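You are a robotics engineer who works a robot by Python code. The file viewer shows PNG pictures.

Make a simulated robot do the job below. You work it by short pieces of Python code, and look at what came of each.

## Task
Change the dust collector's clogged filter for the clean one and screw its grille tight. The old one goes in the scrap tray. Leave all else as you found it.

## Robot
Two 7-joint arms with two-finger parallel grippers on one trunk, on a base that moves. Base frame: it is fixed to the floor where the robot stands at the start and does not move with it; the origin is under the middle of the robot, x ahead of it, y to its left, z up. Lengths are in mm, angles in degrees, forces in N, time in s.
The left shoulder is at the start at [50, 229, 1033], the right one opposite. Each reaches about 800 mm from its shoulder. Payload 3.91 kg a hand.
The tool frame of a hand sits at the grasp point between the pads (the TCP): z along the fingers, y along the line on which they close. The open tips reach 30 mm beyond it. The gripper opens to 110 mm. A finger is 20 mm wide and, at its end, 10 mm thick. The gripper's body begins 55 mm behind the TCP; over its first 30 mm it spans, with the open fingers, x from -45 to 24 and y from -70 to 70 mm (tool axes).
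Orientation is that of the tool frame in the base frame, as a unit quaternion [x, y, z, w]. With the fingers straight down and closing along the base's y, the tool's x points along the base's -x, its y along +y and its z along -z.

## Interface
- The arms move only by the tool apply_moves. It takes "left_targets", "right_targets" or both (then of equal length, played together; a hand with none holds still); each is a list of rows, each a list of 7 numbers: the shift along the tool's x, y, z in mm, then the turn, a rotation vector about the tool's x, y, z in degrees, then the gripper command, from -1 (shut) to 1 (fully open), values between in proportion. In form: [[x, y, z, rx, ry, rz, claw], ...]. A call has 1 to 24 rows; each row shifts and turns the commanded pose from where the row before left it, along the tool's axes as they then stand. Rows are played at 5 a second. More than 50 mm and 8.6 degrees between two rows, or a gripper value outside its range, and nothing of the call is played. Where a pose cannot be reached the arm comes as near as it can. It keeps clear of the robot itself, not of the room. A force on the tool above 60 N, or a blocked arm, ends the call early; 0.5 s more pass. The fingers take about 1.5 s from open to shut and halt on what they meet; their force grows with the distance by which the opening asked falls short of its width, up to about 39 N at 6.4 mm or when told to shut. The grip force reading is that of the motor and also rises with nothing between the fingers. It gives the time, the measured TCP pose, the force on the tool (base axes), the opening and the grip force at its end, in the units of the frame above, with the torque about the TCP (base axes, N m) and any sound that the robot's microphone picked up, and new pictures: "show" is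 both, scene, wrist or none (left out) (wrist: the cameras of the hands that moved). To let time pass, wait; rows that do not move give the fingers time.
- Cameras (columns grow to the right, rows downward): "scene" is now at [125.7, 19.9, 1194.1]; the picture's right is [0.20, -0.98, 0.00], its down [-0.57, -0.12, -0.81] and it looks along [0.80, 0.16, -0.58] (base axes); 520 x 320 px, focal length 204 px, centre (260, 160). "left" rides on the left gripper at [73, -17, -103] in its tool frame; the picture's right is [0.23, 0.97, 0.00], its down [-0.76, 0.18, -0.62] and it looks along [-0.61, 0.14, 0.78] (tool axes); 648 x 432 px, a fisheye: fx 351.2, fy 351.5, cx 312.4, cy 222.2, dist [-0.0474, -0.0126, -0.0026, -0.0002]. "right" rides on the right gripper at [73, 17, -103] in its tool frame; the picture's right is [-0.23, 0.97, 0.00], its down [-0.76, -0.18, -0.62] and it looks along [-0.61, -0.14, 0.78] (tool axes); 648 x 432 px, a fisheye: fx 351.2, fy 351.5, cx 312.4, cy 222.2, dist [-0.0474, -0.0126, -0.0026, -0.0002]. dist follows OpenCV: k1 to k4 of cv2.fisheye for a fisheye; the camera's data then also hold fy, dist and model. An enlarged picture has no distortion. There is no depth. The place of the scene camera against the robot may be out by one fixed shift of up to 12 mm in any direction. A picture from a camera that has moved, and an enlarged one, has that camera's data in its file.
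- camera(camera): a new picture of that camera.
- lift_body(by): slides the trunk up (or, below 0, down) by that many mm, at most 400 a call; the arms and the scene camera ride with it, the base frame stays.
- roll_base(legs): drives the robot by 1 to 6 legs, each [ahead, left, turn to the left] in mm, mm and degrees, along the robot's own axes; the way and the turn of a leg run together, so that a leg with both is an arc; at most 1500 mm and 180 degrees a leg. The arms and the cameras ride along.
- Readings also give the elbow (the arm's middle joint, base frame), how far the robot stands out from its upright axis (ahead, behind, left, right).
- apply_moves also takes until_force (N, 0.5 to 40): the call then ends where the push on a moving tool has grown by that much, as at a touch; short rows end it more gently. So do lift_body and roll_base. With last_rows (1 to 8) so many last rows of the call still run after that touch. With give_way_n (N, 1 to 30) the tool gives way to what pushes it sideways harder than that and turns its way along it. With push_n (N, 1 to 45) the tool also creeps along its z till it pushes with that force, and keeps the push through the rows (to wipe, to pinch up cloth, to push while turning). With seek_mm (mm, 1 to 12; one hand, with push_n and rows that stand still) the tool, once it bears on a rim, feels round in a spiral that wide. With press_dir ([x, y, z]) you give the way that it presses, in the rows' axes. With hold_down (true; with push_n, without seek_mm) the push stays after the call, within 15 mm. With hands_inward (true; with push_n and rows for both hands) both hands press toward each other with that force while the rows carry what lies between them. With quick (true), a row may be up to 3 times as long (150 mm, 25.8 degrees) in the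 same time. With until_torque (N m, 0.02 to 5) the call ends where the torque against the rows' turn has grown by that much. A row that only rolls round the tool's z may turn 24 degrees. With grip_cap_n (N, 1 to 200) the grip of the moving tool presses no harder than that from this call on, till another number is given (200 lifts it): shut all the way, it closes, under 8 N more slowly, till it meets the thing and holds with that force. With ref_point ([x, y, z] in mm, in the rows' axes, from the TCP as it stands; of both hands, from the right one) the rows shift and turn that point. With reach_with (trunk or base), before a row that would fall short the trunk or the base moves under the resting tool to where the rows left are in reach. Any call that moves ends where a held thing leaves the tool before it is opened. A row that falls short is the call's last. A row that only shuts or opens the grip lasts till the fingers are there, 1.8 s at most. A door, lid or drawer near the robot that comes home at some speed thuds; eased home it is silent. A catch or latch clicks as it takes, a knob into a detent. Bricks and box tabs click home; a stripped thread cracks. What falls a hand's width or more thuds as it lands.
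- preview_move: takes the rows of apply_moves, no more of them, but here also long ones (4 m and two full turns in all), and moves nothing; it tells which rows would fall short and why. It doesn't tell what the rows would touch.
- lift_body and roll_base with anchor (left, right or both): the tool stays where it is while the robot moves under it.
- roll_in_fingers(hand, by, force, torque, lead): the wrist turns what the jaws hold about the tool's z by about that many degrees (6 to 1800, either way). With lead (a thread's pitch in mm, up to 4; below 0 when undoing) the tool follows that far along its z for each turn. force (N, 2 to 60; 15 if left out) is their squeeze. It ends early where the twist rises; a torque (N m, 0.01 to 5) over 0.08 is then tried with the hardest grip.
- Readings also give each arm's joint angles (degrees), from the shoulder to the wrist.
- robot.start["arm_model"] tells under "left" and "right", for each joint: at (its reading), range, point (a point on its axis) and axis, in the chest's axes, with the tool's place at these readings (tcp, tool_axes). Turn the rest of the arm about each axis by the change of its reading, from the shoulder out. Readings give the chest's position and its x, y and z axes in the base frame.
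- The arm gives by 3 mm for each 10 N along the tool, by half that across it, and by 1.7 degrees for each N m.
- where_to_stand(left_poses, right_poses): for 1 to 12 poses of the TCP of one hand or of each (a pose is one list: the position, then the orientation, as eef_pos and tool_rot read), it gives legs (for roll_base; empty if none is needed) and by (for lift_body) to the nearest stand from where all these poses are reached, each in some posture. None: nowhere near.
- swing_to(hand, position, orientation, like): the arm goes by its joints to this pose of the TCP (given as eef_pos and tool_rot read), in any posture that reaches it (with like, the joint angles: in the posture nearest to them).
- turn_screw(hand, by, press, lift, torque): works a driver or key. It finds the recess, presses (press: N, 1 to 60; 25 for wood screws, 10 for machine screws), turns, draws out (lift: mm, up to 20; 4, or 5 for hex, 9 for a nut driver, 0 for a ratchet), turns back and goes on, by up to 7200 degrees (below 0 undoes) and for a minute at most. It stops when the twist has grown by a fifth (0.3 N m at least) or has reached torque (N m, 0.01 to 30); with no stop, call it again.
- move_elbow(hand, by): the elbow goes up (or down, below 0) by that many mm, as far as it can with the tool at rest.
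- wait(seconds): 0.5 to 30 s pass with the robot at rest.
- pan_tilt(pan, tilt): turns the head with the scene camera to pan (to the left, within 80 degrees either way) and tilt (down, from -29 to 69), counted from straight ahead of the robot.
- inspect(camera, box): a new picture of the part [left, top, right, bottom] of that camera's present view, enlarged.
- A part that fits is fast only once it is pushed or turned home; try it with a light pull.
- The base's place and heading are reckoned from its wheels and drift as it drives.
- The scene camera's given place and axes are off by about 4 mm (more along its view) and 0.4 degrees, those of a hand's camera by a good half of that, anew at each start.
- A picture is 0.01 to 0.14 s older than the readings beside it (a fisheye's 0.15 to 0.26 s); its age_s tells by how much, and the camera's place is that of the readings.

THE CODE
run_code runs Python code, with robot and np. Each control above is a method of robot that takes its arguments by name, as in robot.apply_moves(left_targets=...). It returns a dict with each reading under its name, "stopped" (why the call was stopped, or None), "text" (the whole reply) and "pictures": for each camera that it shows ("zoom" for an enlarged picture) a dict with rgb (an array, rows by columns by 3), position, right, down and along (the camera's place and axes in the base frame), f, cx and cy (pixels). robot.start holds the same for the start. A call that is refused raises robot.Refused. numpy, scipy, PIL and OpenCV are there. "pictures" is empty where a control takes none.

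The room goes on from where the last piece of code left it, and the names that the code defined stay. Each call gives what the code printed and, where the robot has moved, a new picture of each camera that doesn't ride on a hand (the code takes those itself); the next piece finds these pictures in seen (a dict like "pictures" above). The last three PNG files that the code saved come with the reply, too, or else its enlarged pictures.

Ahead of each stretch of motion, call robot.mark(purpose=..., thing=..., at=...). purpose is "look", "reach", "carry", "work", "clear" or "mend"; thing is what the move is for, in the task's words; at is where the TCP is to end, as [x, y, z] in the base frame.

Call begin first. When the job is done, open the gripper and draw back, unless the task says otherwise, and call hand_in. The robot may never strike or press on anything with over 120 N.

Request:
begin()

```text
The code runs in /workdir/runs/start0.
time_s: 0.0
left_eef_pos: [323.7, 399.4, 965.2]
left_tool_rot: [0.0, 1.0, 0.0, -0.001]
left_ft_force: [-0.5, -0.8, -0.1]
left_moment: [-0.01, -0.01, 0.0]
left_width: 110.0
left_gripper_force: 0.1
left_joint angles: [4.9, 98.6, 14.3, 118.8, 107.1, -102.4, 31.4]
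left_elbow: [63.7, 533.4, 1084.7]
right_eef_pos: [284.6, 51.3, 1039.7]
right_tool_rot: [0.0, 1.0, 0.0, 0.0]
right_ft_force: [0.2, 0.1, 0.3]
right_moment: [0.0, -0.04, 0.0]
right_width: 110.2
right_gripper_force: 0.0
right_joint angles: [101.7, 0.6, -62.7, 102.2, -71.3, 113.4, -71.6]
right_elbow: [350.0, -213.8, 1106.5]
trunk travel left (down, up): [-253.0, 250.0]
robot x, y, heading: [0.9, -2.5, 0.3]
stands out: [414.0, 295.0, 601.0, 295.0]
chest position: [-0.3, -0.5, 1032.7]
chest axes: [[1.0, 0.0, 0.0], [0.0, 1.0, 0.0], [0.0, 0.0, 1.0]]
head pan, tilt: [11.7, 35.7]
at 0 s; pictures: scene
```

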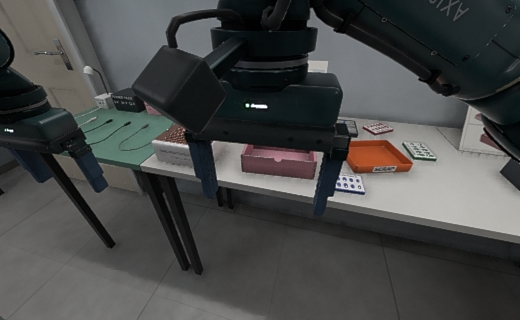

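```python
from PIL import Image
import json
print({k:v for k,v in robot.start.items() if k not in('pictures','text')})
def save(p,name,scale=1):
    im=Image.fromarray(np.asarray(p['rgb']).astype(np.uint8))
    if scale!=1: im=im.resize((int(im.width*scale),int(im.height*scale)),Image.LANCZOS)
    im.save(name)
for c in ['scene','left','right']:
    r=robot.camera(camera=c)
    p=r['pictures'][c]
    print({k:v for k,v in p.items() if k!='rgb'})
    save(p,c+'.png',2)
```

```text
{'stopped': None, 'time_s': 0.0, 'left_eef_pos': [323.7, 399.4, 965.2], 'left_tool_rot': [0.0, 1.0, 0.0, -0.001], 'left_ft_force': [-0.5, -0.8, -0.1], 'left_moment': [-0.01, -0.01, 0.0], 'left_width': 110.0, 'left_gripper_force': 0.1, 'left_joint angles': [4.9, 98.6, 14.3, 118.8, 107.1, -102.4, 31.4], 'left_elbow': [63.7, 533.4, 1084.7], 'right_eef_pos': [284.6, 51.3, 1039.7], 'right_tool_rot': [0.0, 1.0, 0.0, 0.0], 'right_ft_force': [0.2, 0.1, 0.3], 'right_moment': [0.0, -0.04, 0.0], 'right_width': 110.2, 'right_gripper_force': 0.0, 'right_joint angles': [101.7, 0.6, -62.7, 102.2, -71.3, 113.4, -71.6], 'right_elbow': [350.0, -213.8, 1106.5], 'trunk travel left (down, up)': [-253.0, 250.0], 'robot x, y, heading': [0.9, -2.5, 0.3], 'stands out': [414.0, 295.0, 601.0, 295.0], 'chest position': [-0.3, -0.5, 1032.7], 'chest axes': [[1.0, 0.0, 0.0], [0.0, 1.0, 0.0], [0.0, 0.0, 1.0]], 'head pan, tilt': [11.7, 35.7], 'arm_model': {'left': {'at': [4.92, 98.56, 14.33, 118.85, 107.14, -102.4, 31.43], 'range': [[-66.0, 170.0], [-23.0, 147.0], [-147.0, 147.0], [2.0, 144.0], [-164.0, 164.0], [-115.0, 115.0], [-172.0, 172.0]], 'point': [[50.0, 164.6, 0.0], [50.0, 229.0, 0.0], [48.8, 321.0, 13.8], [64.9, 534.8, 52.5], [153.8, 502.9, 78.9], [323.8, 399.0, 122.7], [323.8, 399.0, 67.7]], 'axis': [[0.0, -1.0, 0.0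], [0.9963, 0.0, 0.0857], [0.0128, -0.9889, -0.1484], [0.3287, 0.1443, -0.9333], [-0.8333, 0.5094, -0.2148], [-0.5216, -0.8532, 0.0001], [0.0001, 0.0001, 1.0]], 'slides': [False, False, False, False, False, False, False], 'tcp': [323.8, 399.0, -67.3], 'tool_axes': [[-1.0, 0.0001, 0.0001], [0.0001, 1.0, -0.0001], [-0.0001, -0.0001, -1.0]]}, 'right': {'at': [101.7, 0.57, -62.71, 102.18, -71.35, 113.44, -71.63], 'range': [[-66.0, 170.0], [-23.0, 147.0], [-147.0, 147.0], [2.0, 144.0], [-164.0, 164.0], [-115.0, 115.0], [-172.0, 172.0]], 'point': [[50.0, -164.6, 0.0], [50.0, -229.0, 0.0], [141.1, -229.9, 18.9], [351.9, -214.3, 71.9], [342.9, -127.1, 115.9], [283.9, 50.5, 197.1], [283.9, 50.5, 142.1]], 'axis': [[0.0, -1.0, 0.0], [0.2028, 0.0, -0.9792], [0.9792, -0.0099, 0.2028], [-0.1847, -0.4584, 0.8693], [-0.2891, 0.8708, 0.3977], [-0.9491, -0.3151, 0.0001], [-0.0001, 0.0, -1.0]], 'slides': [False, False, False, False, False, False, False], 'tcp': [283.9, 50.5, 7.1], 'tool_axes': [[-1.0, 0.0001, 0.0001], [0.0001, 1.0, 0.0], [-0.0001, 0.0, -1.0]]}}}
{'position': array([ 125.7,   19.9, 1194.1]), 'right': array([ 0.2023, -0.9793,  0.    ]), 'down': array([-0.5715, -0.118 , -0.8121]), 'along': array([ 0.7953,  0.1643, -0.5835]), 'f': 204.0, 'cx': 260.0, 'cy': 160.0, 'age_s': 0.043}
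{'position': array([ 253. ,  381.2, 1069. ]), 'right': array([-0.226 ,  0.9742,  0.    ]), 'down': array([0.76  , 0.1763, 0.6255]), 'along': array([ 0.6094,  0.1414, -0.7802]), 'f': 351.2, 'cx': 312.4, 'cy': 222.2, 'fy': 351.5, 'dist': array([-0.0474, -0.0126, -0.0026, -0.0002]), 'model': 'fisheye', 'age_s': 0.209}
{'position': array([ 211.8,   68.2, 1142.6]), 'right': array([ 2.279e-01,  9.737e-01, -6.000e-04]), 'down': array([ 0.7615, -0.1778,  0.6233]), 'along': array([ 0.6068, -0.1426, -0.7819]), 'f': 351.2, 'cx': 312.4, 'cy': 222.2, 'fy': 351.5, 'dist': array([-0.0474, -0.0126, -0.0026, -0.0002]), 'model': 'fisheye', 'age_s': 0.246}
at 0 s; pictures: scene.png, left.png, right.png
```

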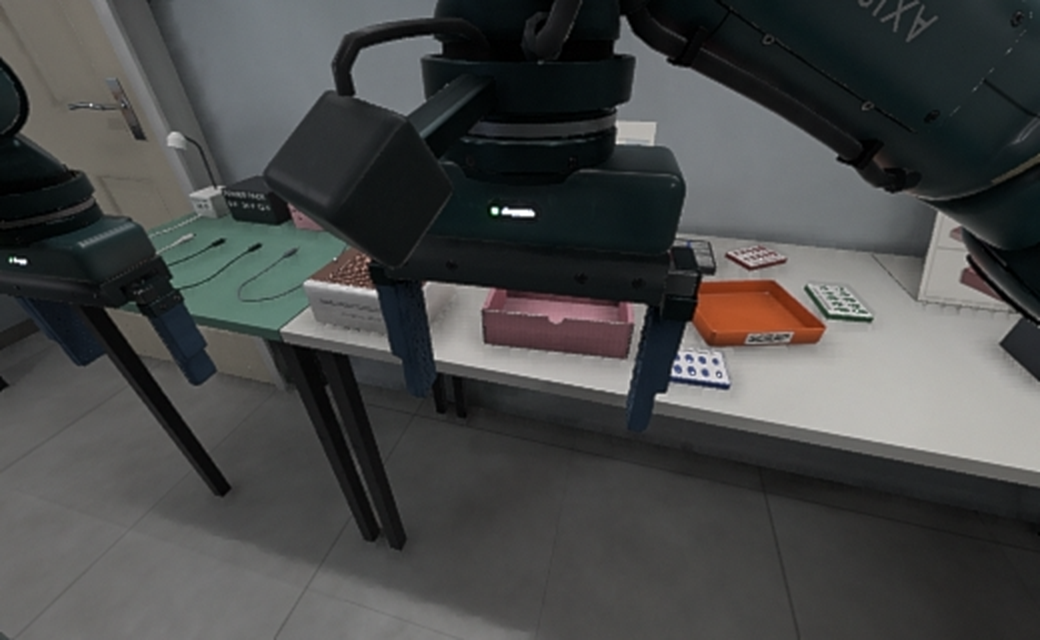

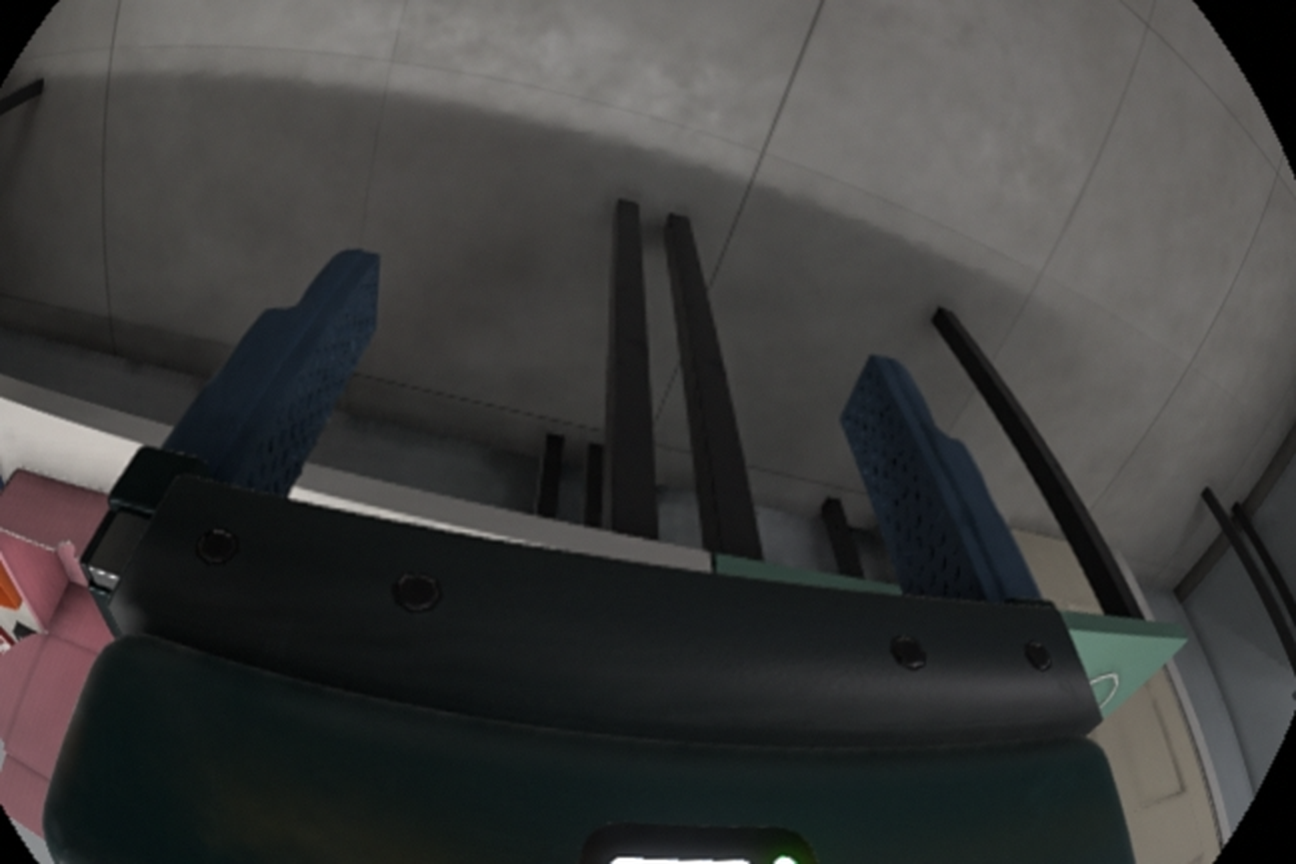

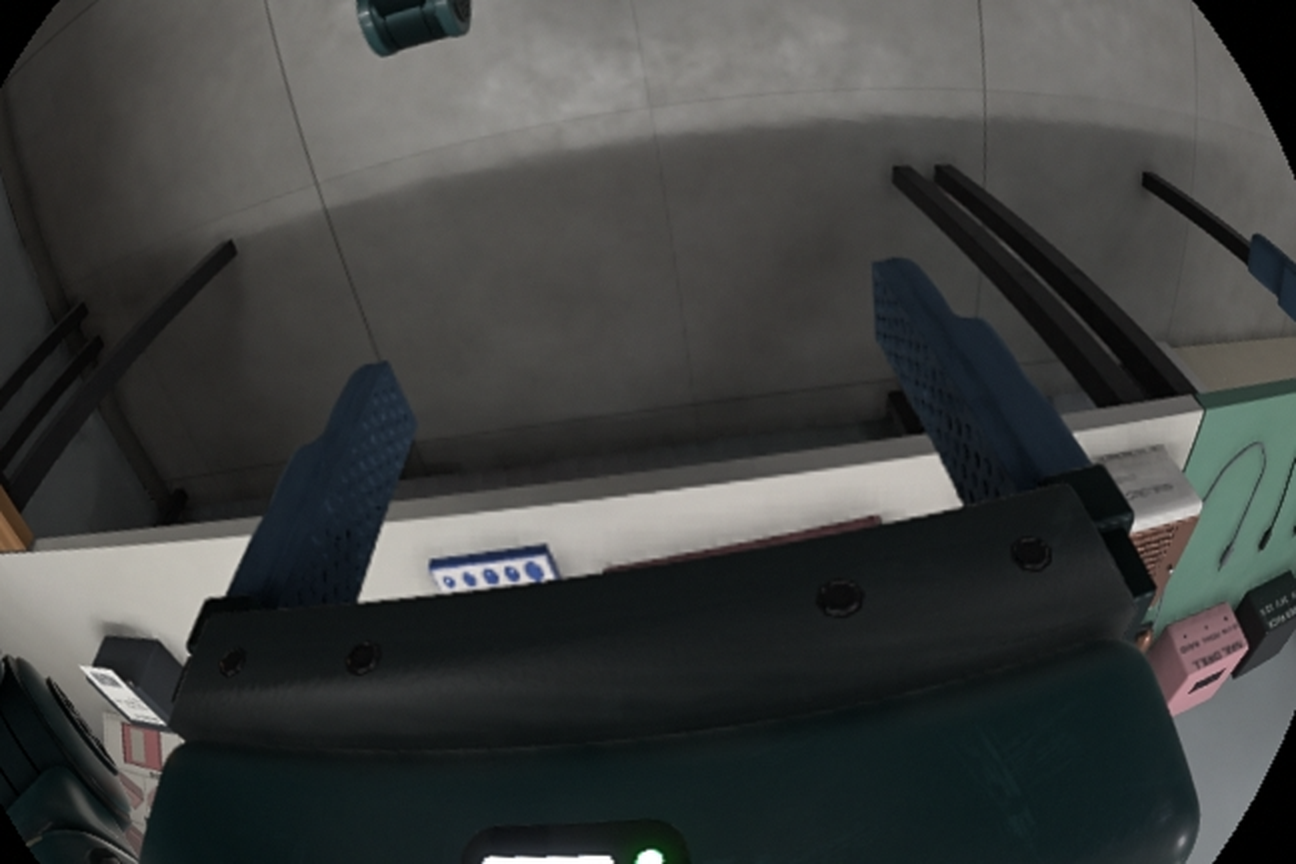

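```python
from scipy.spatial.transform import Rotation as Rot, Slerp
import cv2
S=dict(robot.start)
def upd(r):
    for k,v in r.items():
        if k not in('pictures','text'): S[k]=v
    return r
def pose(h): return np.array(S[h+'_eef_pos'],float), Rot.from_quat(S[h+'_tool_rot'])
GR={'left':1.0,'right':1.0}
def rows_to(p0,R0,wps,g0,step=40,rstep=7.5):
    # wps: list of (p,R,g[,n])
    rows=[];p=np.array(p0,float);R=R0;g=g0
    for w in wps:
        p1=np.array(w[0],float);R1=w[1] if w[1] is not None else R; g1=w[2] if w[2] is not None else g
        ang=np.degrees((R.inv()*R1).magnitude())
        n=max(1,int(np.ceil(np.linalg.norm(p1-p)/step)),int(np.ceil(ang/rstep)))
        if len(w)>3: n=max(n,w[3])
        sl=Slerp([0,1],Rot.concatenate([R,R1]));pa=p.copy();pc=p.copy();Rc=R
        for i in range(1,n+1):
            pn=pa+(p1-pa)*i/n;Rn=sl(i/n)
            rows.append(list(Rc.inv().apply(pn-pc))+list(np.degrees((Rc.inv()*Rn).as_rotvec()))+[float(g1)])
            pc=pn;Rc=Rn
        p=p1;R=R1;g=g1
    return [[float(x) for x in r] for r in rows],g
def brief(r,hs=('left','right')):
    print('t',r.get('time_s'),'stopped:',r.get('stopped'))
    for h in hs:
        if h+'_eef_pos' in r: print(h,r[h+'_eef_pos'],r[h+'_tool_rot'],'F',r[h+'_ft_force'],'M',r[h+'_moment'],'w',r[h+'_width'],'gf',r[h+'_gripper_force'],'j',r[h+'_joint angles'])
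    for k in r:
        if k not in robot.start: print(k,':',r[k])
def go(h,wps,step=40,rstep=7.5,preview=False,**kw):
    p,R=pose(h)
    rows,g=rows_to(p,R,wps,GR[h],step,rstep)
    if preview:
        r=robot.preview_move(**{h+'_targets':rows[:24]});print(len(rows),r['text']);return r
    while rows:
        ch=rows[:24];rows=rows[24:]
        r=upd(robot.apply_moves(**{h+'_targets':ch},**kw));GR[h]=ch[-1][6]
        if r['stopped']:break
    brief(r,(h,));return r
DOWN=Rot.from_quat([0,1,0,0])
def down(yaw=0): return Rot.from_euler('z',yaw,degrees=True)*DOWN
def ray(p,u,v):
    if p.get('model')=='fisheye':
        K=np.array([[p['f'],0,p['cx']],[0,p['fy'],p['cy']],[0,0,1]],float)
        xy=cv2.fisheye.undistortPoints(np.array([[[u,v]]],float),K,np.array(p['dist'],float))[0,0]
    else: xy=((u-p['cx'])/p['f'],(v-p['cy'])/p['f'])
    d=np.array(p['along'])+xy[0]*np.array(p['right'])+xy[1]*np.array(p['down'])
    return np.array(p['position'],float),d/np.linalg.norm(d)
def hit(p,u,v,z):
    o,d=ray(p,u,v);return o+d*(z-o[2])/d[2]
def tri(*rs):
    A=np.zeros((3,3));b=np.zeros(3)
    for o,d in rs:
        M=np.eye(3)-np.outer(d,d);A+=M;b+=M@o
    x=np.linalg.solve(A,b)
    return x,[round(float(np.linalg.norm(np.cross(x-o,d))),1) for o,d in rs]
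def proj(p,X):
    v=np.array(X,float)-p['position'];c=np.array([v@p['right'],v@p['down'],v@p['along']])
    if p.get('model')=='fisheye':
        r=np.hypot(c[0],c[1]);th=np.arctan2(r,c[2]);k=p['dist']
        td=th*(1+k[0]*th**2+k[1]*th**4+k[2]*th**6+k[3]*th**8)
        return np.array([p['cx']+p['f']*td*c[0]/r,p['cy']+p['fy']*td*c[1]/r])
    return np.array([p['cx']+p['f']*c[0]/c[2],p['cy']+p['f']*c[1]/c[2]])
np.set_printoptions(precision=1,suppress=True)
P0={c:robot.camera(camera=c)['pictures'][c] for c in['scene','left','right']}
go('right',[([300,-340,1000],DOWN,1)],preview=True)
```

```text
10 every row is in reach
at 0 s; pictures: scene
```

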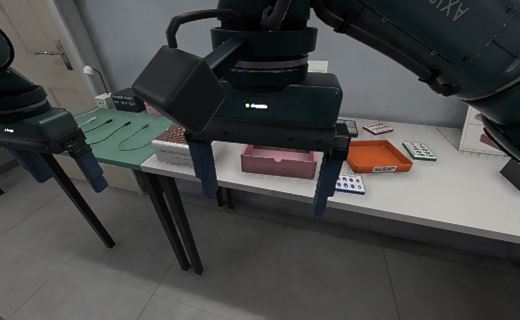

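```python
robot.mark(purpose='look',thing='dust collector',at=[300,-340,1000])
go('right',[([300,-340,1000],DOWN,1)])
def zoom(cam,box,name=None):
    r=robot.inspect(camera=cam,box=[int(b) for b in box]);p=r['pictures']['zoom']
    if name: save(p,name)
    return p
P1=robot.camera(camera='scene')['pictures']['scene'];save(P1,'scene.png',2)
Z1=zoom('scene',[140,70,280,180],'z1.png');Z2=zoom('scene',[230,40,390,190],'z2.png')
print(Z1['rgb'].shape,{k:v for k,v in Z1.items() if k!='rgb'})
```

```text
t 2.5 stopped: None
right [298.8, -339.3, 1000.0] [-0.001, 1.0, 0.002, 0.0] F [-0.3, 0.7, 0.0] M [0.02, -0.01, 0.01] w 110.2 gf 0.0 j [103.2, 81.5, -69.9, 125.7, -67.3, 115.0, -130.4]
right joints allow a turn about the tool's z of : [300.0, -40.0]
(320, 520, 3) {'position': array([ 125.7,   20.1, 1194.5]), 'right': array([ 0.2, -1. ,  0. ]), 'down': array([-0.6, -0.1, -0.8]), 'along': array([ 0.8,  0.2, -0.6]), 'f': 593.4, 'cx': 405.5, 'cy': 261.8, 'age_s': 0.046}
at 2 s; pictures: scene, scene.png, z1.png, z2.png
```

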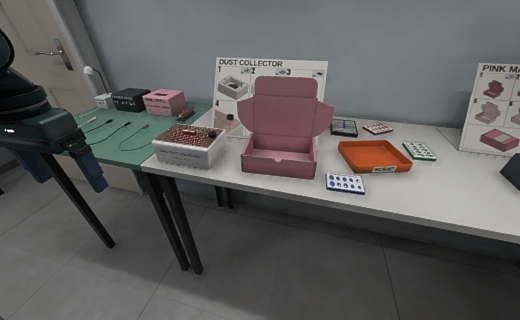

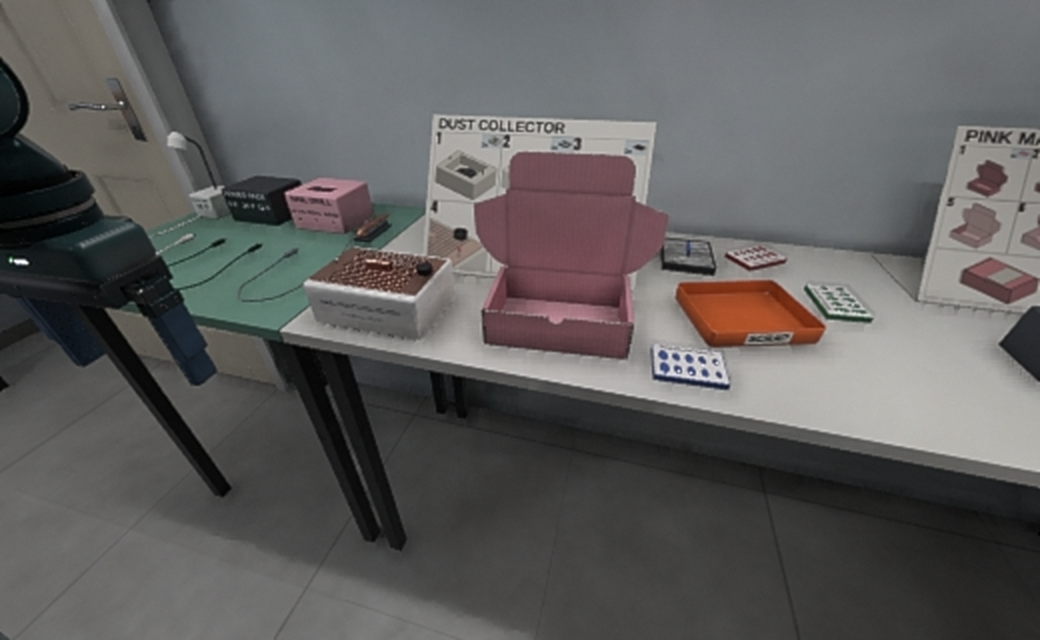

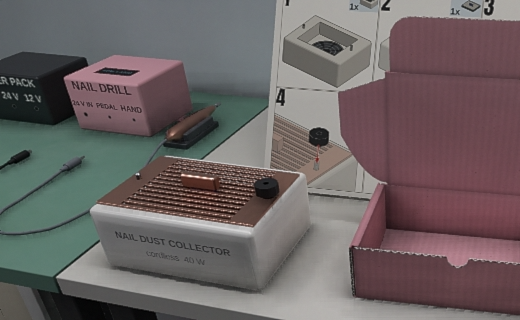

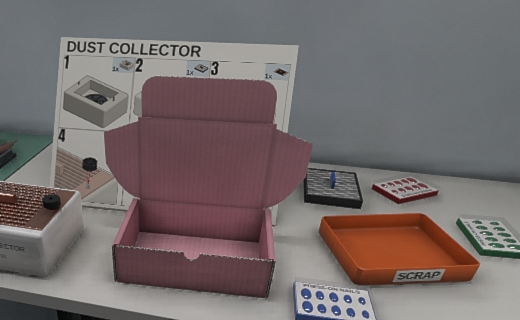

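```python
Za=zoom('scene',[148,116,234,172]);save(Za,'z1.png',2)
Zb=zoom('scene',[205,55,335,140]);save(Zb,'z2.png',2)
Zc=zoom('scene',[315,105,385,150]);save(Zc,'z3.png',2)
```

```text
at 2 s; pictures: z1.png, z2.png, z3.png
```

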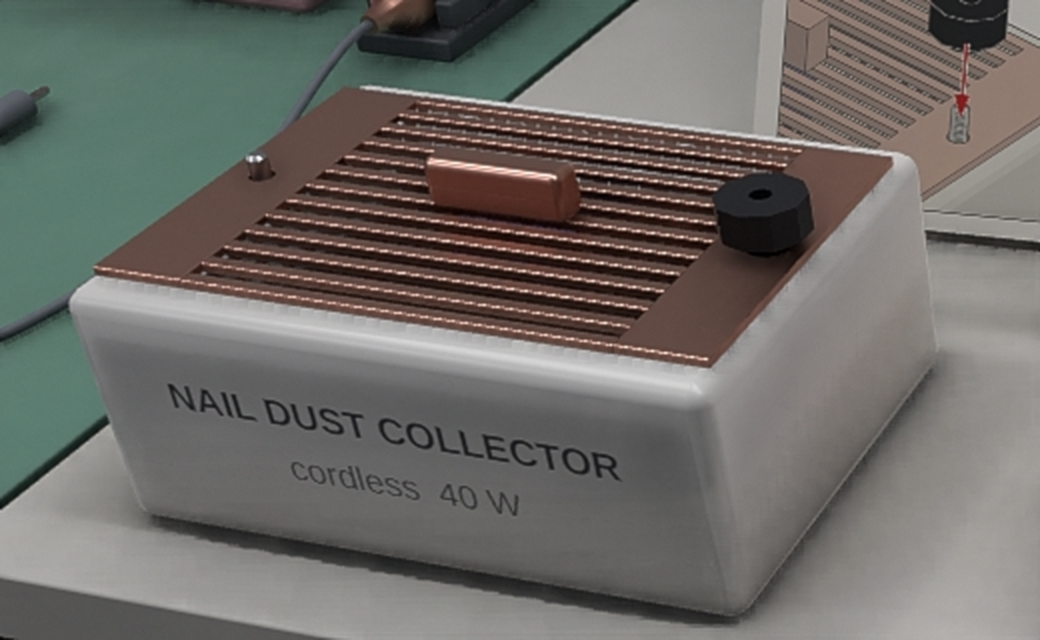

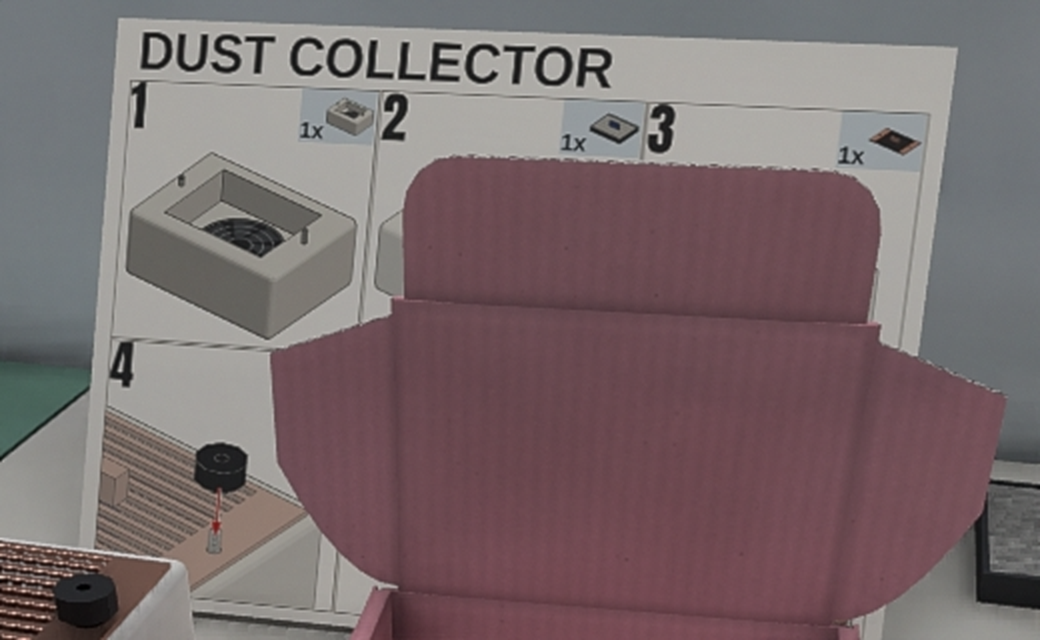

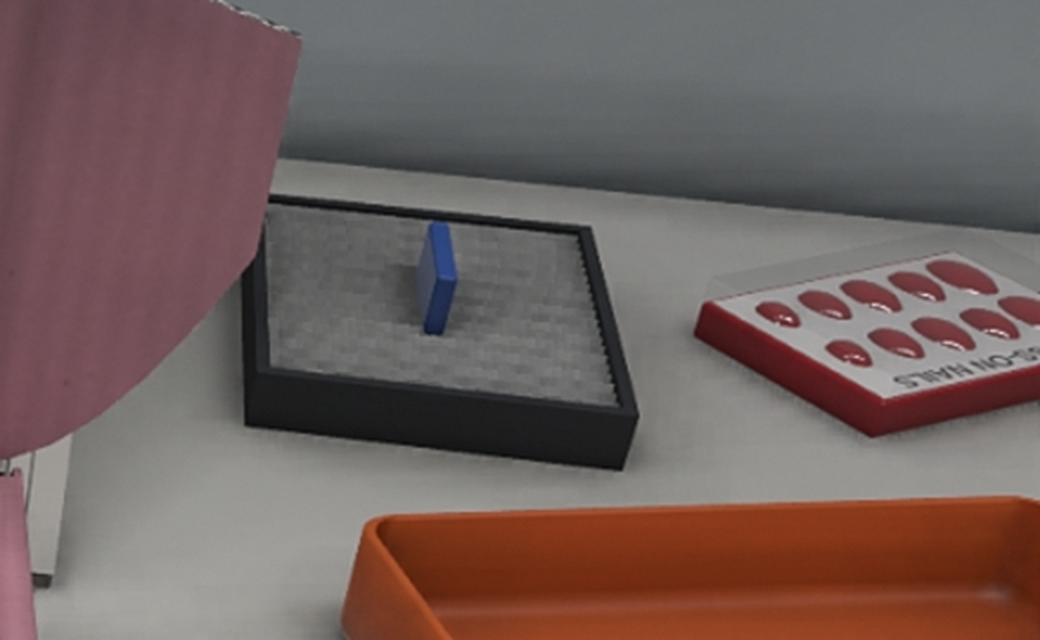

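```python
PR1=robot.camera(camera='right')['pictures']['right'];save(PR1,'right.png',2)
Zl=zoom('left',[320,250,400,305]);save(Zl,'z1.png',1)
Zs=zoom('scene',[125,150,175,182]);save(Zs,'z2.png',1)
print(tri(ray(P0['right'],601,204),ray(P1,140.5,165.5)))
```

```text
(array([559. , 497.8, 793.9]), [5.4, 5.4])
at 2 s; pictures: right.png, z1.png, z2.png
```

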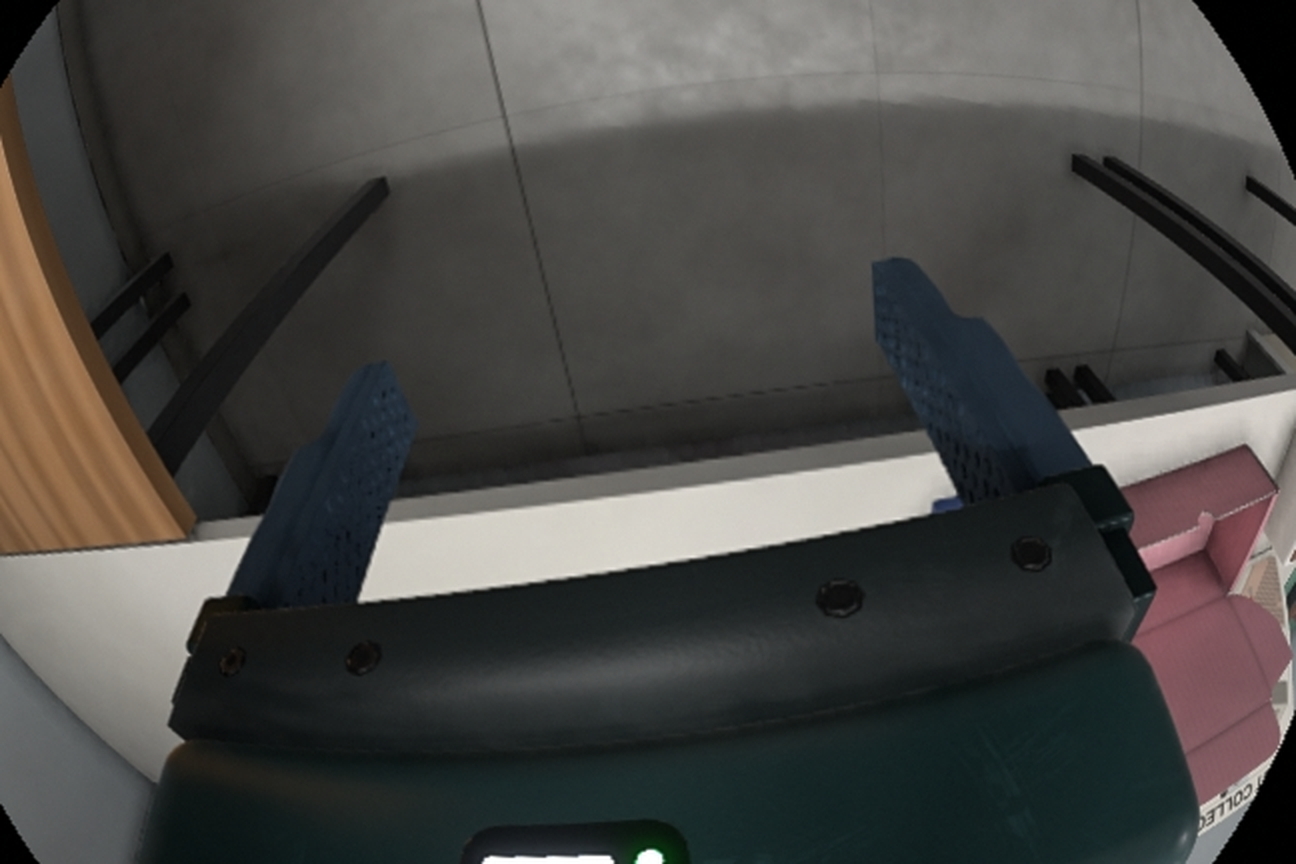

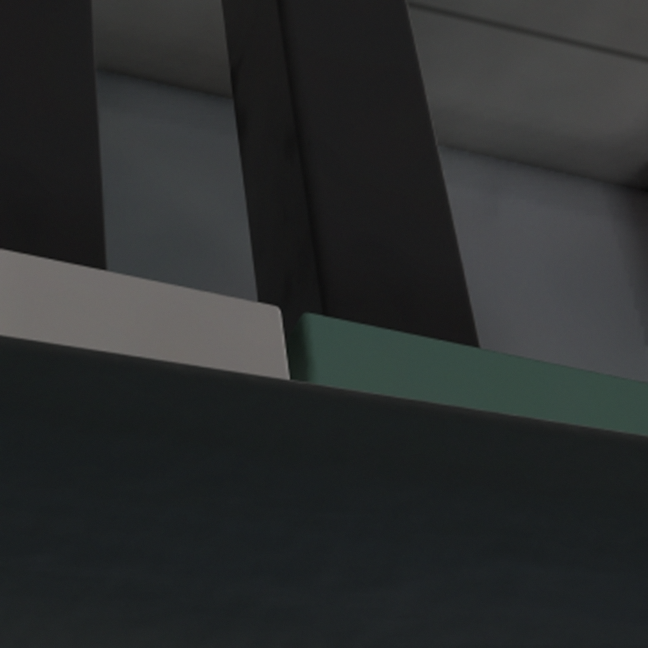

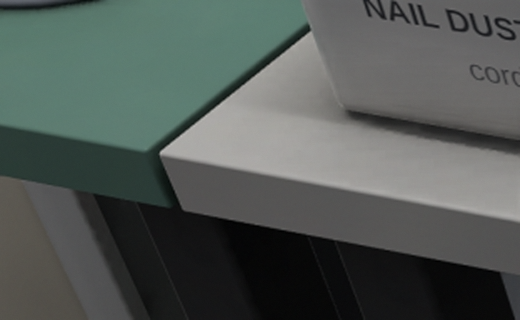

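```python
X,e=tri(ray(Zl,280,306),ray(Zs,183,210));print(X,e)
print(tri(ray(Zl,280,306),ray(P0['right'],597,197)))
o,d=ray(Zs,161,153);print(o+d*(X[0]-o[0])/d[0],o+d*(X[1]-o[1])/d[1])
print('box corner',tri(ray(PR1,623,222.5),ray(P1,242.3,171.5)))
for zt in (750,):
  print('collector bottom',[hit(Za,u/2,v/2,zt) for u,v in[(145,515),(738,618),(938,365)]])
  for z in (815,820,825):print('grille',[hit(Za,u/2,v/2,z) for u,v in[(95,270),(710,362),(893,156),(348,87)]])
  print('filter',[hit(Zc,u/2,v/2,zt) for u,v in[(246,424),(623,469)]],[hit(Zc,u/2,v/2,zt+20) for u,v in[(256,373),(638,414),(591,226)]])
  print('tray',[hit(P1,u/2,v/2,zt+25) for u,v in[(678,283),(772,281),(826,328),(712,332)]])
  print('box',[hit(P1,u/2,v/2,zt) for u,v in[(485,343),(628,358)]])
  print('table',[hit(P1,u/2,v/2,zt) for u,v in[(281,331),(1038,470),(700,232),(425,215)]])
```

```text
[562.  508.4 769.6] [1.6, 1.6]
(array([570.6, 512.5, 758.6]), [0.3, 0.3])
[562.  506.2 795.7] [564.1 508.4 793.8]
box corner (array([620.3, 181.8, 772. ]), [3.8, 3.8])
collector bottom [array([648.5, 513.5, 750. ]), array([637.1, 303.9, 750. ]), array([787.2, 291.5, 750. ])]
grille [array([689.9, 538.2, 815. ]), array([678. , 320.4, 815. ]), array([818.1, 312.5, 815. ]), array([829.7, 529.6, 815. ])]
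grille [array([682.5, 531.3, 820. ]), array([670.7, 316.4, 820. ]), array([809. , 308.6, 820. ]), array([820.4, 522.8, 820. ])]
grille [array([675. , 524.5, 825. ]), array([663.4, 312.5, 825. ]), array([799.9, 304.8, 825. ]), array([811.2, 516.1, 825. ])]
filter [array([ 986.8, -127.7,  750. ]), array([ 980.6, -239.7,  750. ])] [array([ 982.8, -126.6,  770. ]), array([ 978.8, -238.5,  770. ]), array([1117.2, -247. ,  770. ])]
tray [array([ 887.2, -147.9,  775. ]), array([ 934.3, -335.9,  775. ]), array([ 780.8, -380.6,  775. ]), array([ 729.2, -187.1,  775. ])]
box [array([652.4, 190.8, 750. ]), array([662.3, -51.3, 750. ])]
table [array([611.2, 559.5, 750. ]), array([ 550.2, -545.6,  750. ]), array([1222.9, -243.6,  750. ]), array([1188.2,  521.8,  750. ])]
at 2 s; pictures: none, as the robot has not moved
```

```python
for zt in (790,):
  print('collector bottom',[hit(Za,u/2,v/2,zt) for u,v in[(145,515),(738,618),(938,365)]])
  for z in (860,865,870):print('grille',[hit(Za,u/2,v/2,z) for u,v in[(95,270),(710,362),(893,156),(348,87)]], hit(Za,381,97,z+15),hit(Za,130,88,z))
  print('filter',[hit(Zc,u/2,v/2,zt) for u,v in[(246,424),(623,469)]],[hit(Zc,u/2,v/2,zt+18) for u,v in[(256,373),(638,414),(591,226)]])
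  print('tray',[hit(P1,u/2,v/2,zt+25) for u,v in[(678,283),(772,281),(826,328),(712,332)]])
  print('box',[hit(P1,u/2,v/2,zt) for u,v in[(485,343),(628,358)]],[hit(P1,u/2,v/2,zt+55) for u,v in[(483,310),(633,324),(505,267),(625,276)]])
  print('table',[hit(P1,u/2,v/2,zt) for u,v in[(281,331),(1038,470),(700,232),(425,215)]])
  print('card',[hit(P1,u/2,v/2,zt) for u,v in[(455,272),(636,288)]])
  print('nails',[hit(P1,u/2,v/2,zt) for u,v in[(653,380),(730,389)]])
  for u,v in[(512,153),(633,157),(474,203),(668,214)]:
      o,d=ray(P1,u/2,v/2);print([o+d*(x-o[0])/d[0] for x in(760,800)])
```

```text
collector bottom [array([601.4, 469.1, 790. ]), array([591.1, 278.3, 790. ]), array([727.6, 267.1, 790. ])]
grille [array([623. , 476.7, 860. ]), array([612.5, 284.8, 860. ]), array([736. , 277.8, 860. ]), array([746.2, 469.1, 860. ])] [678.5 295.  875. ] [684.3 462.6 860. ]
grille [array([615.6, 469.9, 865. ]), array([605.2, 280.8, 865. ]), array([726.9, 273.9, 865. ]), array([737. , 462.4, 865. ])] [669.9 290.7 880. ] [675.9 456.  865. ]
grille [array([608.1, 463.1, 870. ]), array([598. , 276.9, 870. ]), array([717.8, 270.1, 870. ]), array([727.7, 455.7, 870. ])] [661.2 286.4 885. ] [667.6 449.4 870. ]
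filter [array([ 909.3, -114.4,  790. ]), array([ 903.6, -216.3,  790. ])] [array([ 906.1, -113.4,  808. ]), array([ 902.4, -215.3,  808. ]), array([1028.5, -223. ,  808. ])]
tray [array([ 814.6, -131.9,  815. ]), array([ 857.2, -302. ,  815. ]), array([ 718.3, -342.4,  815. ]), array([ 671.7, -167.4,  815. ])]
box [array([605. , 175.4, 790. ]), array([614. , -44.9, 790. ])] [array([616.2, 178.9, 845. ]), array([625.5, -43.8, 845. ]), array([756. , 177.8, 845. ]), array([766.4, -32.7, 845. ])]
table [array([567.5, 511. , 790. ]), array([ 512. , -494.7,  790. ]), array([1124.2, -219.9,  790. ]), array([1092.6,  476.7,  790. ])]
card [array([813.9, 297.1, 790. ]), array([824.3, -61.5, 790. ])]
nails [array([573. , -79.1, 790. ]), array([ 576.2, -181.8,  790. ])]
[array([ 760. ,  163.6, 1039.1]), array([ 800. ,  172.6, 1029.3])]
[array([ 760. ,  -15. , 1042.3]), array([ 800. ,  -17.2, 1032.7])]
[array([760. , 229.2, 957. ]), array([800. , 242.3, 942. ])]
[array([760. , -79.8, 962.2]), array([800. , -86.1, 947.6])]
at 2 s; pictures: none, as the robot has not moved
```

```python
robot.mark(purpose='reach',thing='dust collector',at=[508,554,1075])
r=upd(robot.lift_body(by=110));brief(r)
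P2=robot.camera(camera='scene')['pictures']['scene']
Zc2=zoom('scene',[305,120,375,165]);save(Zc2,'z1.png',2)
Zt2=zoom('scene',[310,145,420,215]);save(Zt2,'z2.png',2)
r=upd(robot.roll_base(legs=[[297,86,15]]));brief(r);print(r['text'])
P3=r['pictures']['scene'];save(P3,'scene.png',2)
```

```text
t 4.4 stopped: None
left [324.0, 399.1, 1074.7] [0.0, 1.0, 0.0, -0.001] F [0.5, -0.7, 0.2] M [0.01, -0.01, 0.01] w 110.0 gf 0.0 j [5.0, 98.2, 14.3, 118.9, 106.9, -102.6, 31.5]
right [299.9, -339.7, 1109.0] [0.0, 1.0, 0.0, 0.0] F [1.1, -0.3, 1.1] M [0.02, -0.03, 0.0] w 110.2 gf 0.1 j [106.6, 81.6, -73.5, 125.8, -67.2, 114.6, -130.3]
t 6.6 stopped: None
left [487.6, 586.4, 1076.7] [-0.128, 0.992, -0.001, -0.001] F [0.1, -0.1, 0.2] M [0.02, -0.02, -0.01] w 110.0 gf 0.0 j [5.0, 98.3, 14.4, 118.9, 107.0, -102.6, 31.5]
right [649.3, -132.6, 1109.0] [-0.127, 0.992, 0.0, 0.0] F [0.0, -0.8, -0.3] M [0.04, -0.02, -0.01] w 110.2 gf 0.1 j [106.6, 81.5, -73.4, 125.8, -67.1, 114.7, -130.3]
time_s: 6.6
left_eef_pos: [487.6, 586.4, 1076.7]
left_tool_rot: [-0.128, 0.992, -0.001, -0.001]
left_ft_force: [0.1, -0.1, 0.2]
left_moment: [0.02, -0.02, -0.01]
left_width: 110.0
left_gripper_force: 0.0
left_joint angles: [5.0, 98.3, 14.4, 118.9, 107.0, -102.6, 31.5]
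left_elbow: [201.1, 652.3, 1195.8]
right_eef_pos: [649.3, -132.6, 1109.0]
right_tool_rot: [-0.127, 0.992, 0.0, 0.0]
right_ft_force: [0.0, -0.8, -0.3]
right_moment: [0.04, -0.02, -0.01]
right_width: 110.2
right_gripper_force: 0.1
right_joint angles: [106.6, 81.5, -73.4, 125.8, -67.1, 114.7, -130.3]
right_elbow: [518.2, -368.4, 1167.5]
trunk travel left (down, up): [-363.0, 140.0]
robot x, y, heading: [273.6, 119.5, 14.7]
stands out: [370.0, 295.0, 600.0, 597.0]
chest position: [275.3, 118.6, 1142.8]
chest axes: [[0.9674, 0.2533, 0.0004], [-0.2533, 0.9674, 0.0004], [-0.0003, -0.0005, 1.0]]
head pan, tilt: [11.7, 35.7]
at 7 s; pictures: scene, z1.png, z2.png, scene.png
```

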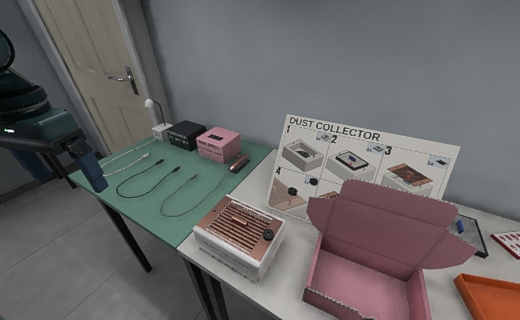

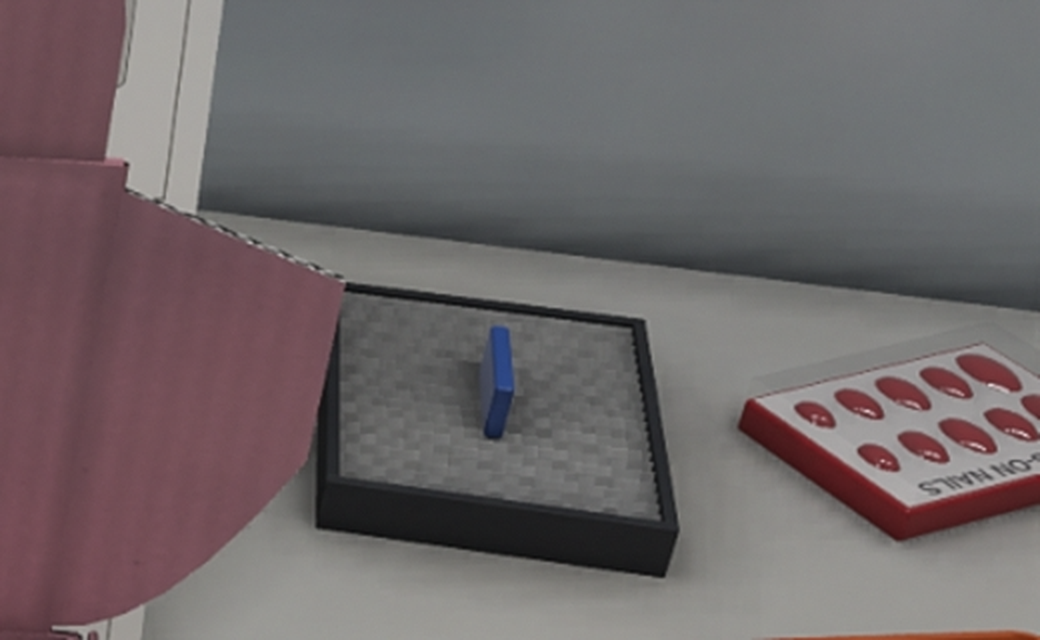

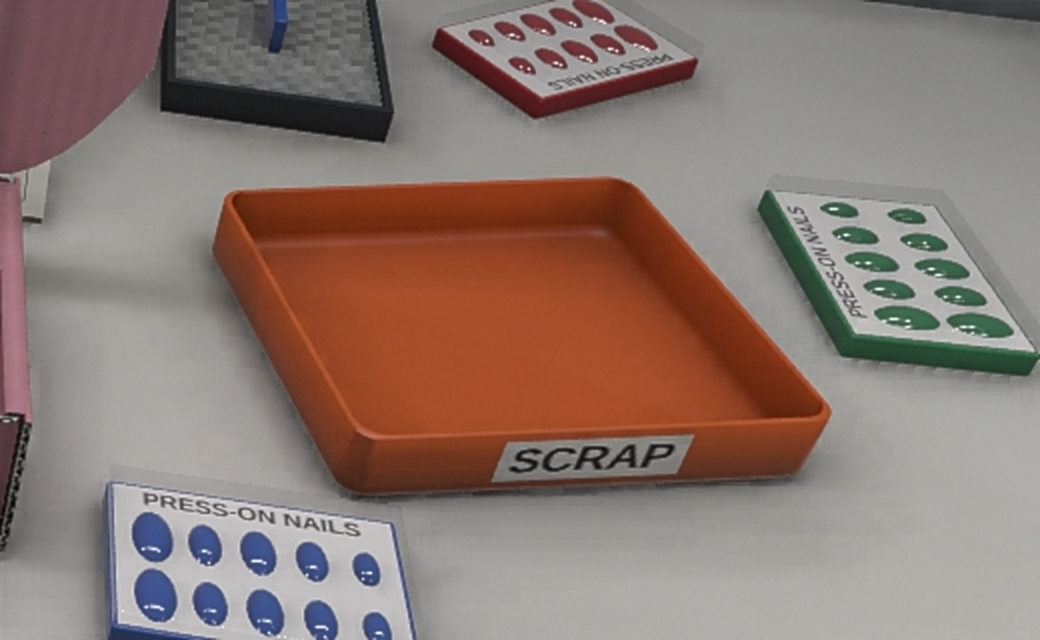

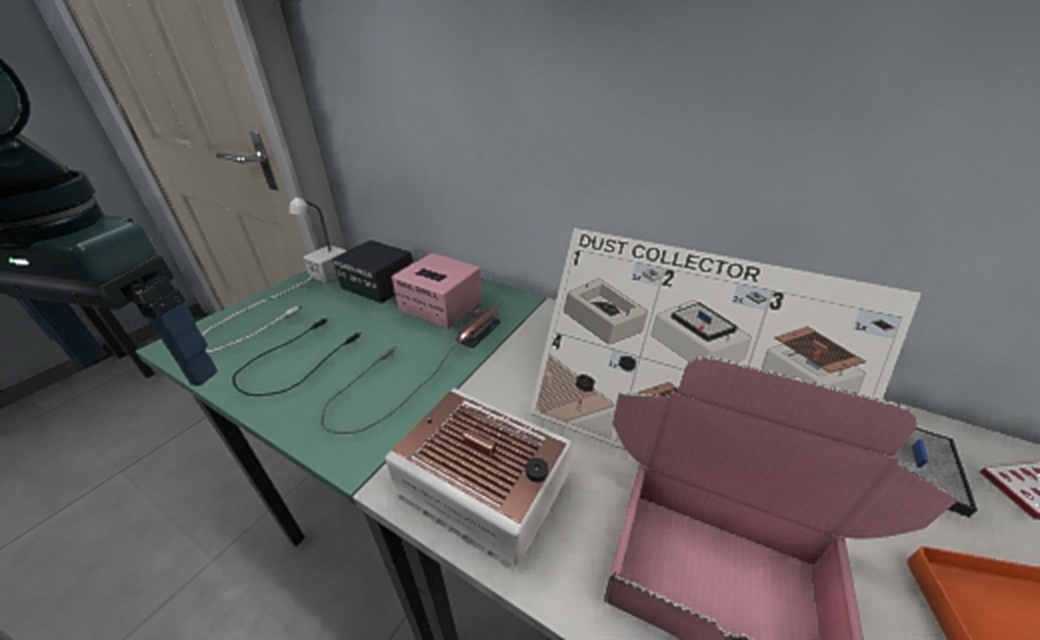

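```python
Za3=zoom('scene',[185,192,295,286]);save(Za3,'z1.png',2)
Zb3=zoom('scene',[262,108,465,225]);save(Zb3,'z2.png',2)
Zn3=zoom('scene',[205,197,290,250]);save(Zn3,'z3.png',2)
```

```text
at 7 s; pictures: z1.png, z2.png, z3.png
```

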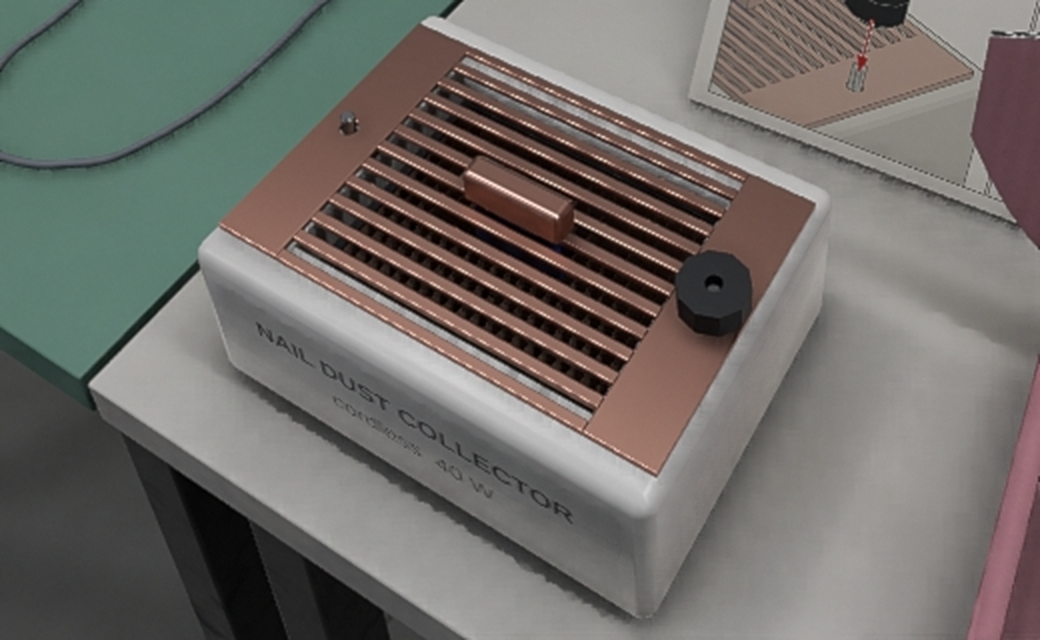

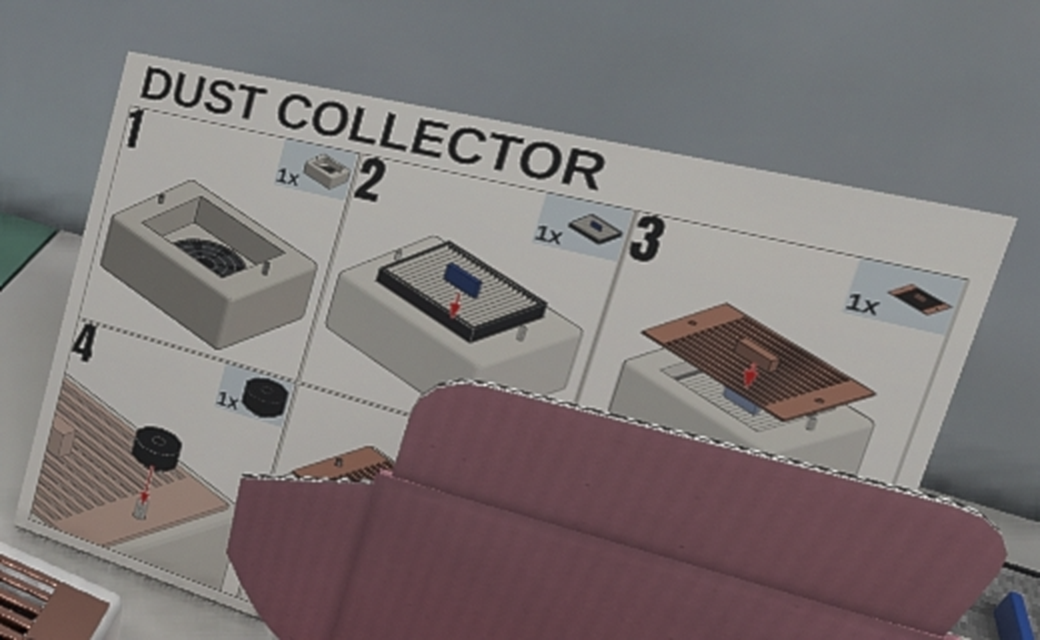

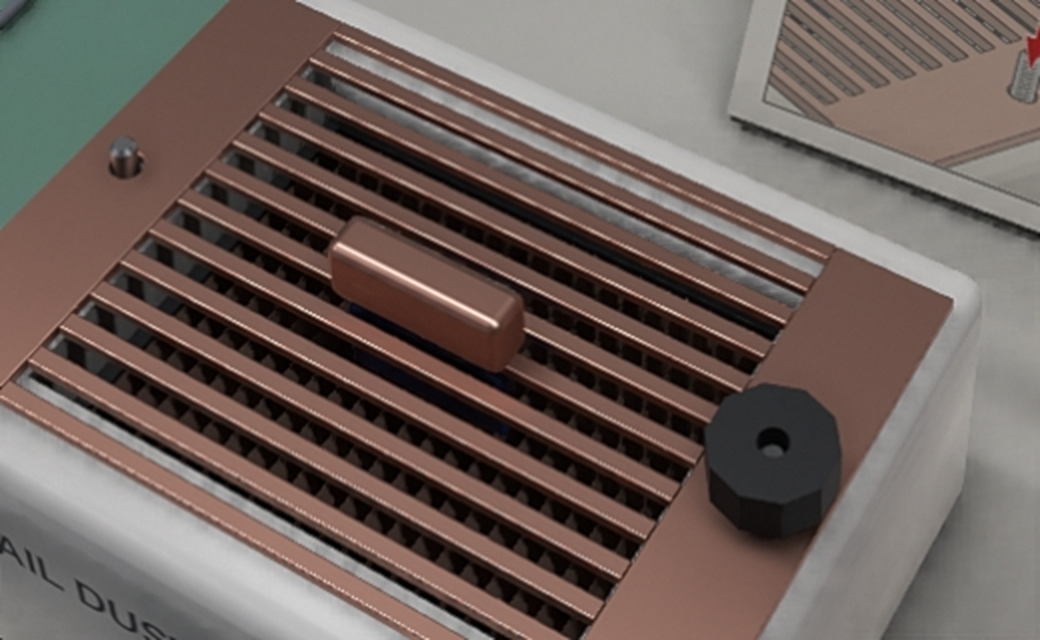

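```python
def T(*a): return tri(*[ray(p,u/2-.25,v/2-.25) for p,u,v in a])
print('nut top',T((Za,762,194),(Za3,714,283)))
print('pin top',T((Za,256,158),(Za3,347,116)))
print('FL',T((Za,94,269),(Za3,218,225)));print('FR',T((Za,710,361),(Za3,656,471)));print('BR',T((Za,893,156),(Za3,815,204)));print('BL',T((Za,347,87),(Za3,420,25)))
print('table corner',tri(ray(Zs,161,153),ray(Za3,44.5,192)))
print('wing L',T((Zb,271,353),(Zb3,243,476)));print('wing R',T((Zb,1005,394),(P3,956,500)))
print('card TL',T((Zb,119,18),(Zb3,128,52)));print('card TR',T((Zb,957,47),(Zb3,1017,218)))
print('lid fold L',T((Zb,392,298),(Zb3,380,472)))
print('lid top',T((Zb,450,156),(Zb3,460,382)))
print('filter',T((Zc,591,226),(Zc2,644,319),(P3,953,438)),T((Zc,638,414),(Zc2,679,528),(P3,976,510)))
print('tray',T((Zt2,228,191),(P3,917,547)))
```

```text
nut top (array([655.2, 281. , 889.5]), [2.3, 2.3])
pin top (array([668.2, 446.5, 876.2]), [2.4, 2.4])
FL (array([608.3, 461.1, 870.6]), [1.9, 1.9])
FR (array([596.4, 273.6, 872.3]), [2.1, 2.1])
BR (array([712.2, 265.2, 874.2]), [2.5, 2.5])
BL (array([726.3, 452. , 871.3]), [2.6, 2.6])
table corner (array([566.6, 508.6, 791.9]), [1.9, 1.9])
wing L (array([731.3, 217.1, 968.1]), [3.2, 3.2])
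wing R (array([732.6, -78. , 973.1]), [2.0, 2.0])
card TL (array([ 946.3,  357.4, 1057.7]), [3.3, 3.3])
card TR (array([ 935.2,  -56.3, 1062. ]), [3.2, 3.2])
lid fold L (array([730.3, 164.1, 995.3]), [3.2, 3.2])
lid top (array([ 735.1,  144.1, 1048.3]), [0.1, 0.1])
filter (array([1009.8, -219.4,  818.8]), [3.0, 1.5, 4.5]) (array([ 885.7, -211.5,  818.4]), [2.4, 0.5, 2.8])
tray (array([ 787.2, -127.7,  833.6]), [0.5, 0.5])
at 7 s; pictures: none, as the robot has not moved
```

```python
robot.mark(purpose='reach',thing='grille nut',at=[657,283,906])
r=go('left',[([630,380,1010],down(-20),0.1)])
PL1=robot.camera(camera='left')['pictures']['left'];save(PL1,'left.png',2)
def zat(cam,X,half,name=None,scale=1):
    p=robot.camera(camera=cam)['pictures'][cam];u,v=proj(p,X)
    H,W=p['rgb'].shape[:2]
    hv=half*(320/520) if cam=='scene' else half
    z=zoom(cam,[max(0,u-half),max(0,v-hv),min(W,u+half),min(H,v+hv)])
    if name: save(z,name,scale)
    return z
ZL1n=zat('left',[657,283,885],54,'z1.png');ZL1p=zat('left',[668,447,875],54,'z2.png')
```

```text
t 8.6 stopped: None
left [630.7, 380.5, 1008.6] [0.174, 0.985, 0.001, 0.0] F [0.4, 0.2, 0.3] M [0.05, -0.03, 0.01] w 60.6 gf 0.1 j [-48.5, 144.3, 49.5, 113.3, 116.7, -67.2, 25.4]
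left joints allow a turn about the tool's z of : [200.0, -150.0]
at 9 s; pictures: scene, left.png, z1.png, z2.png
```

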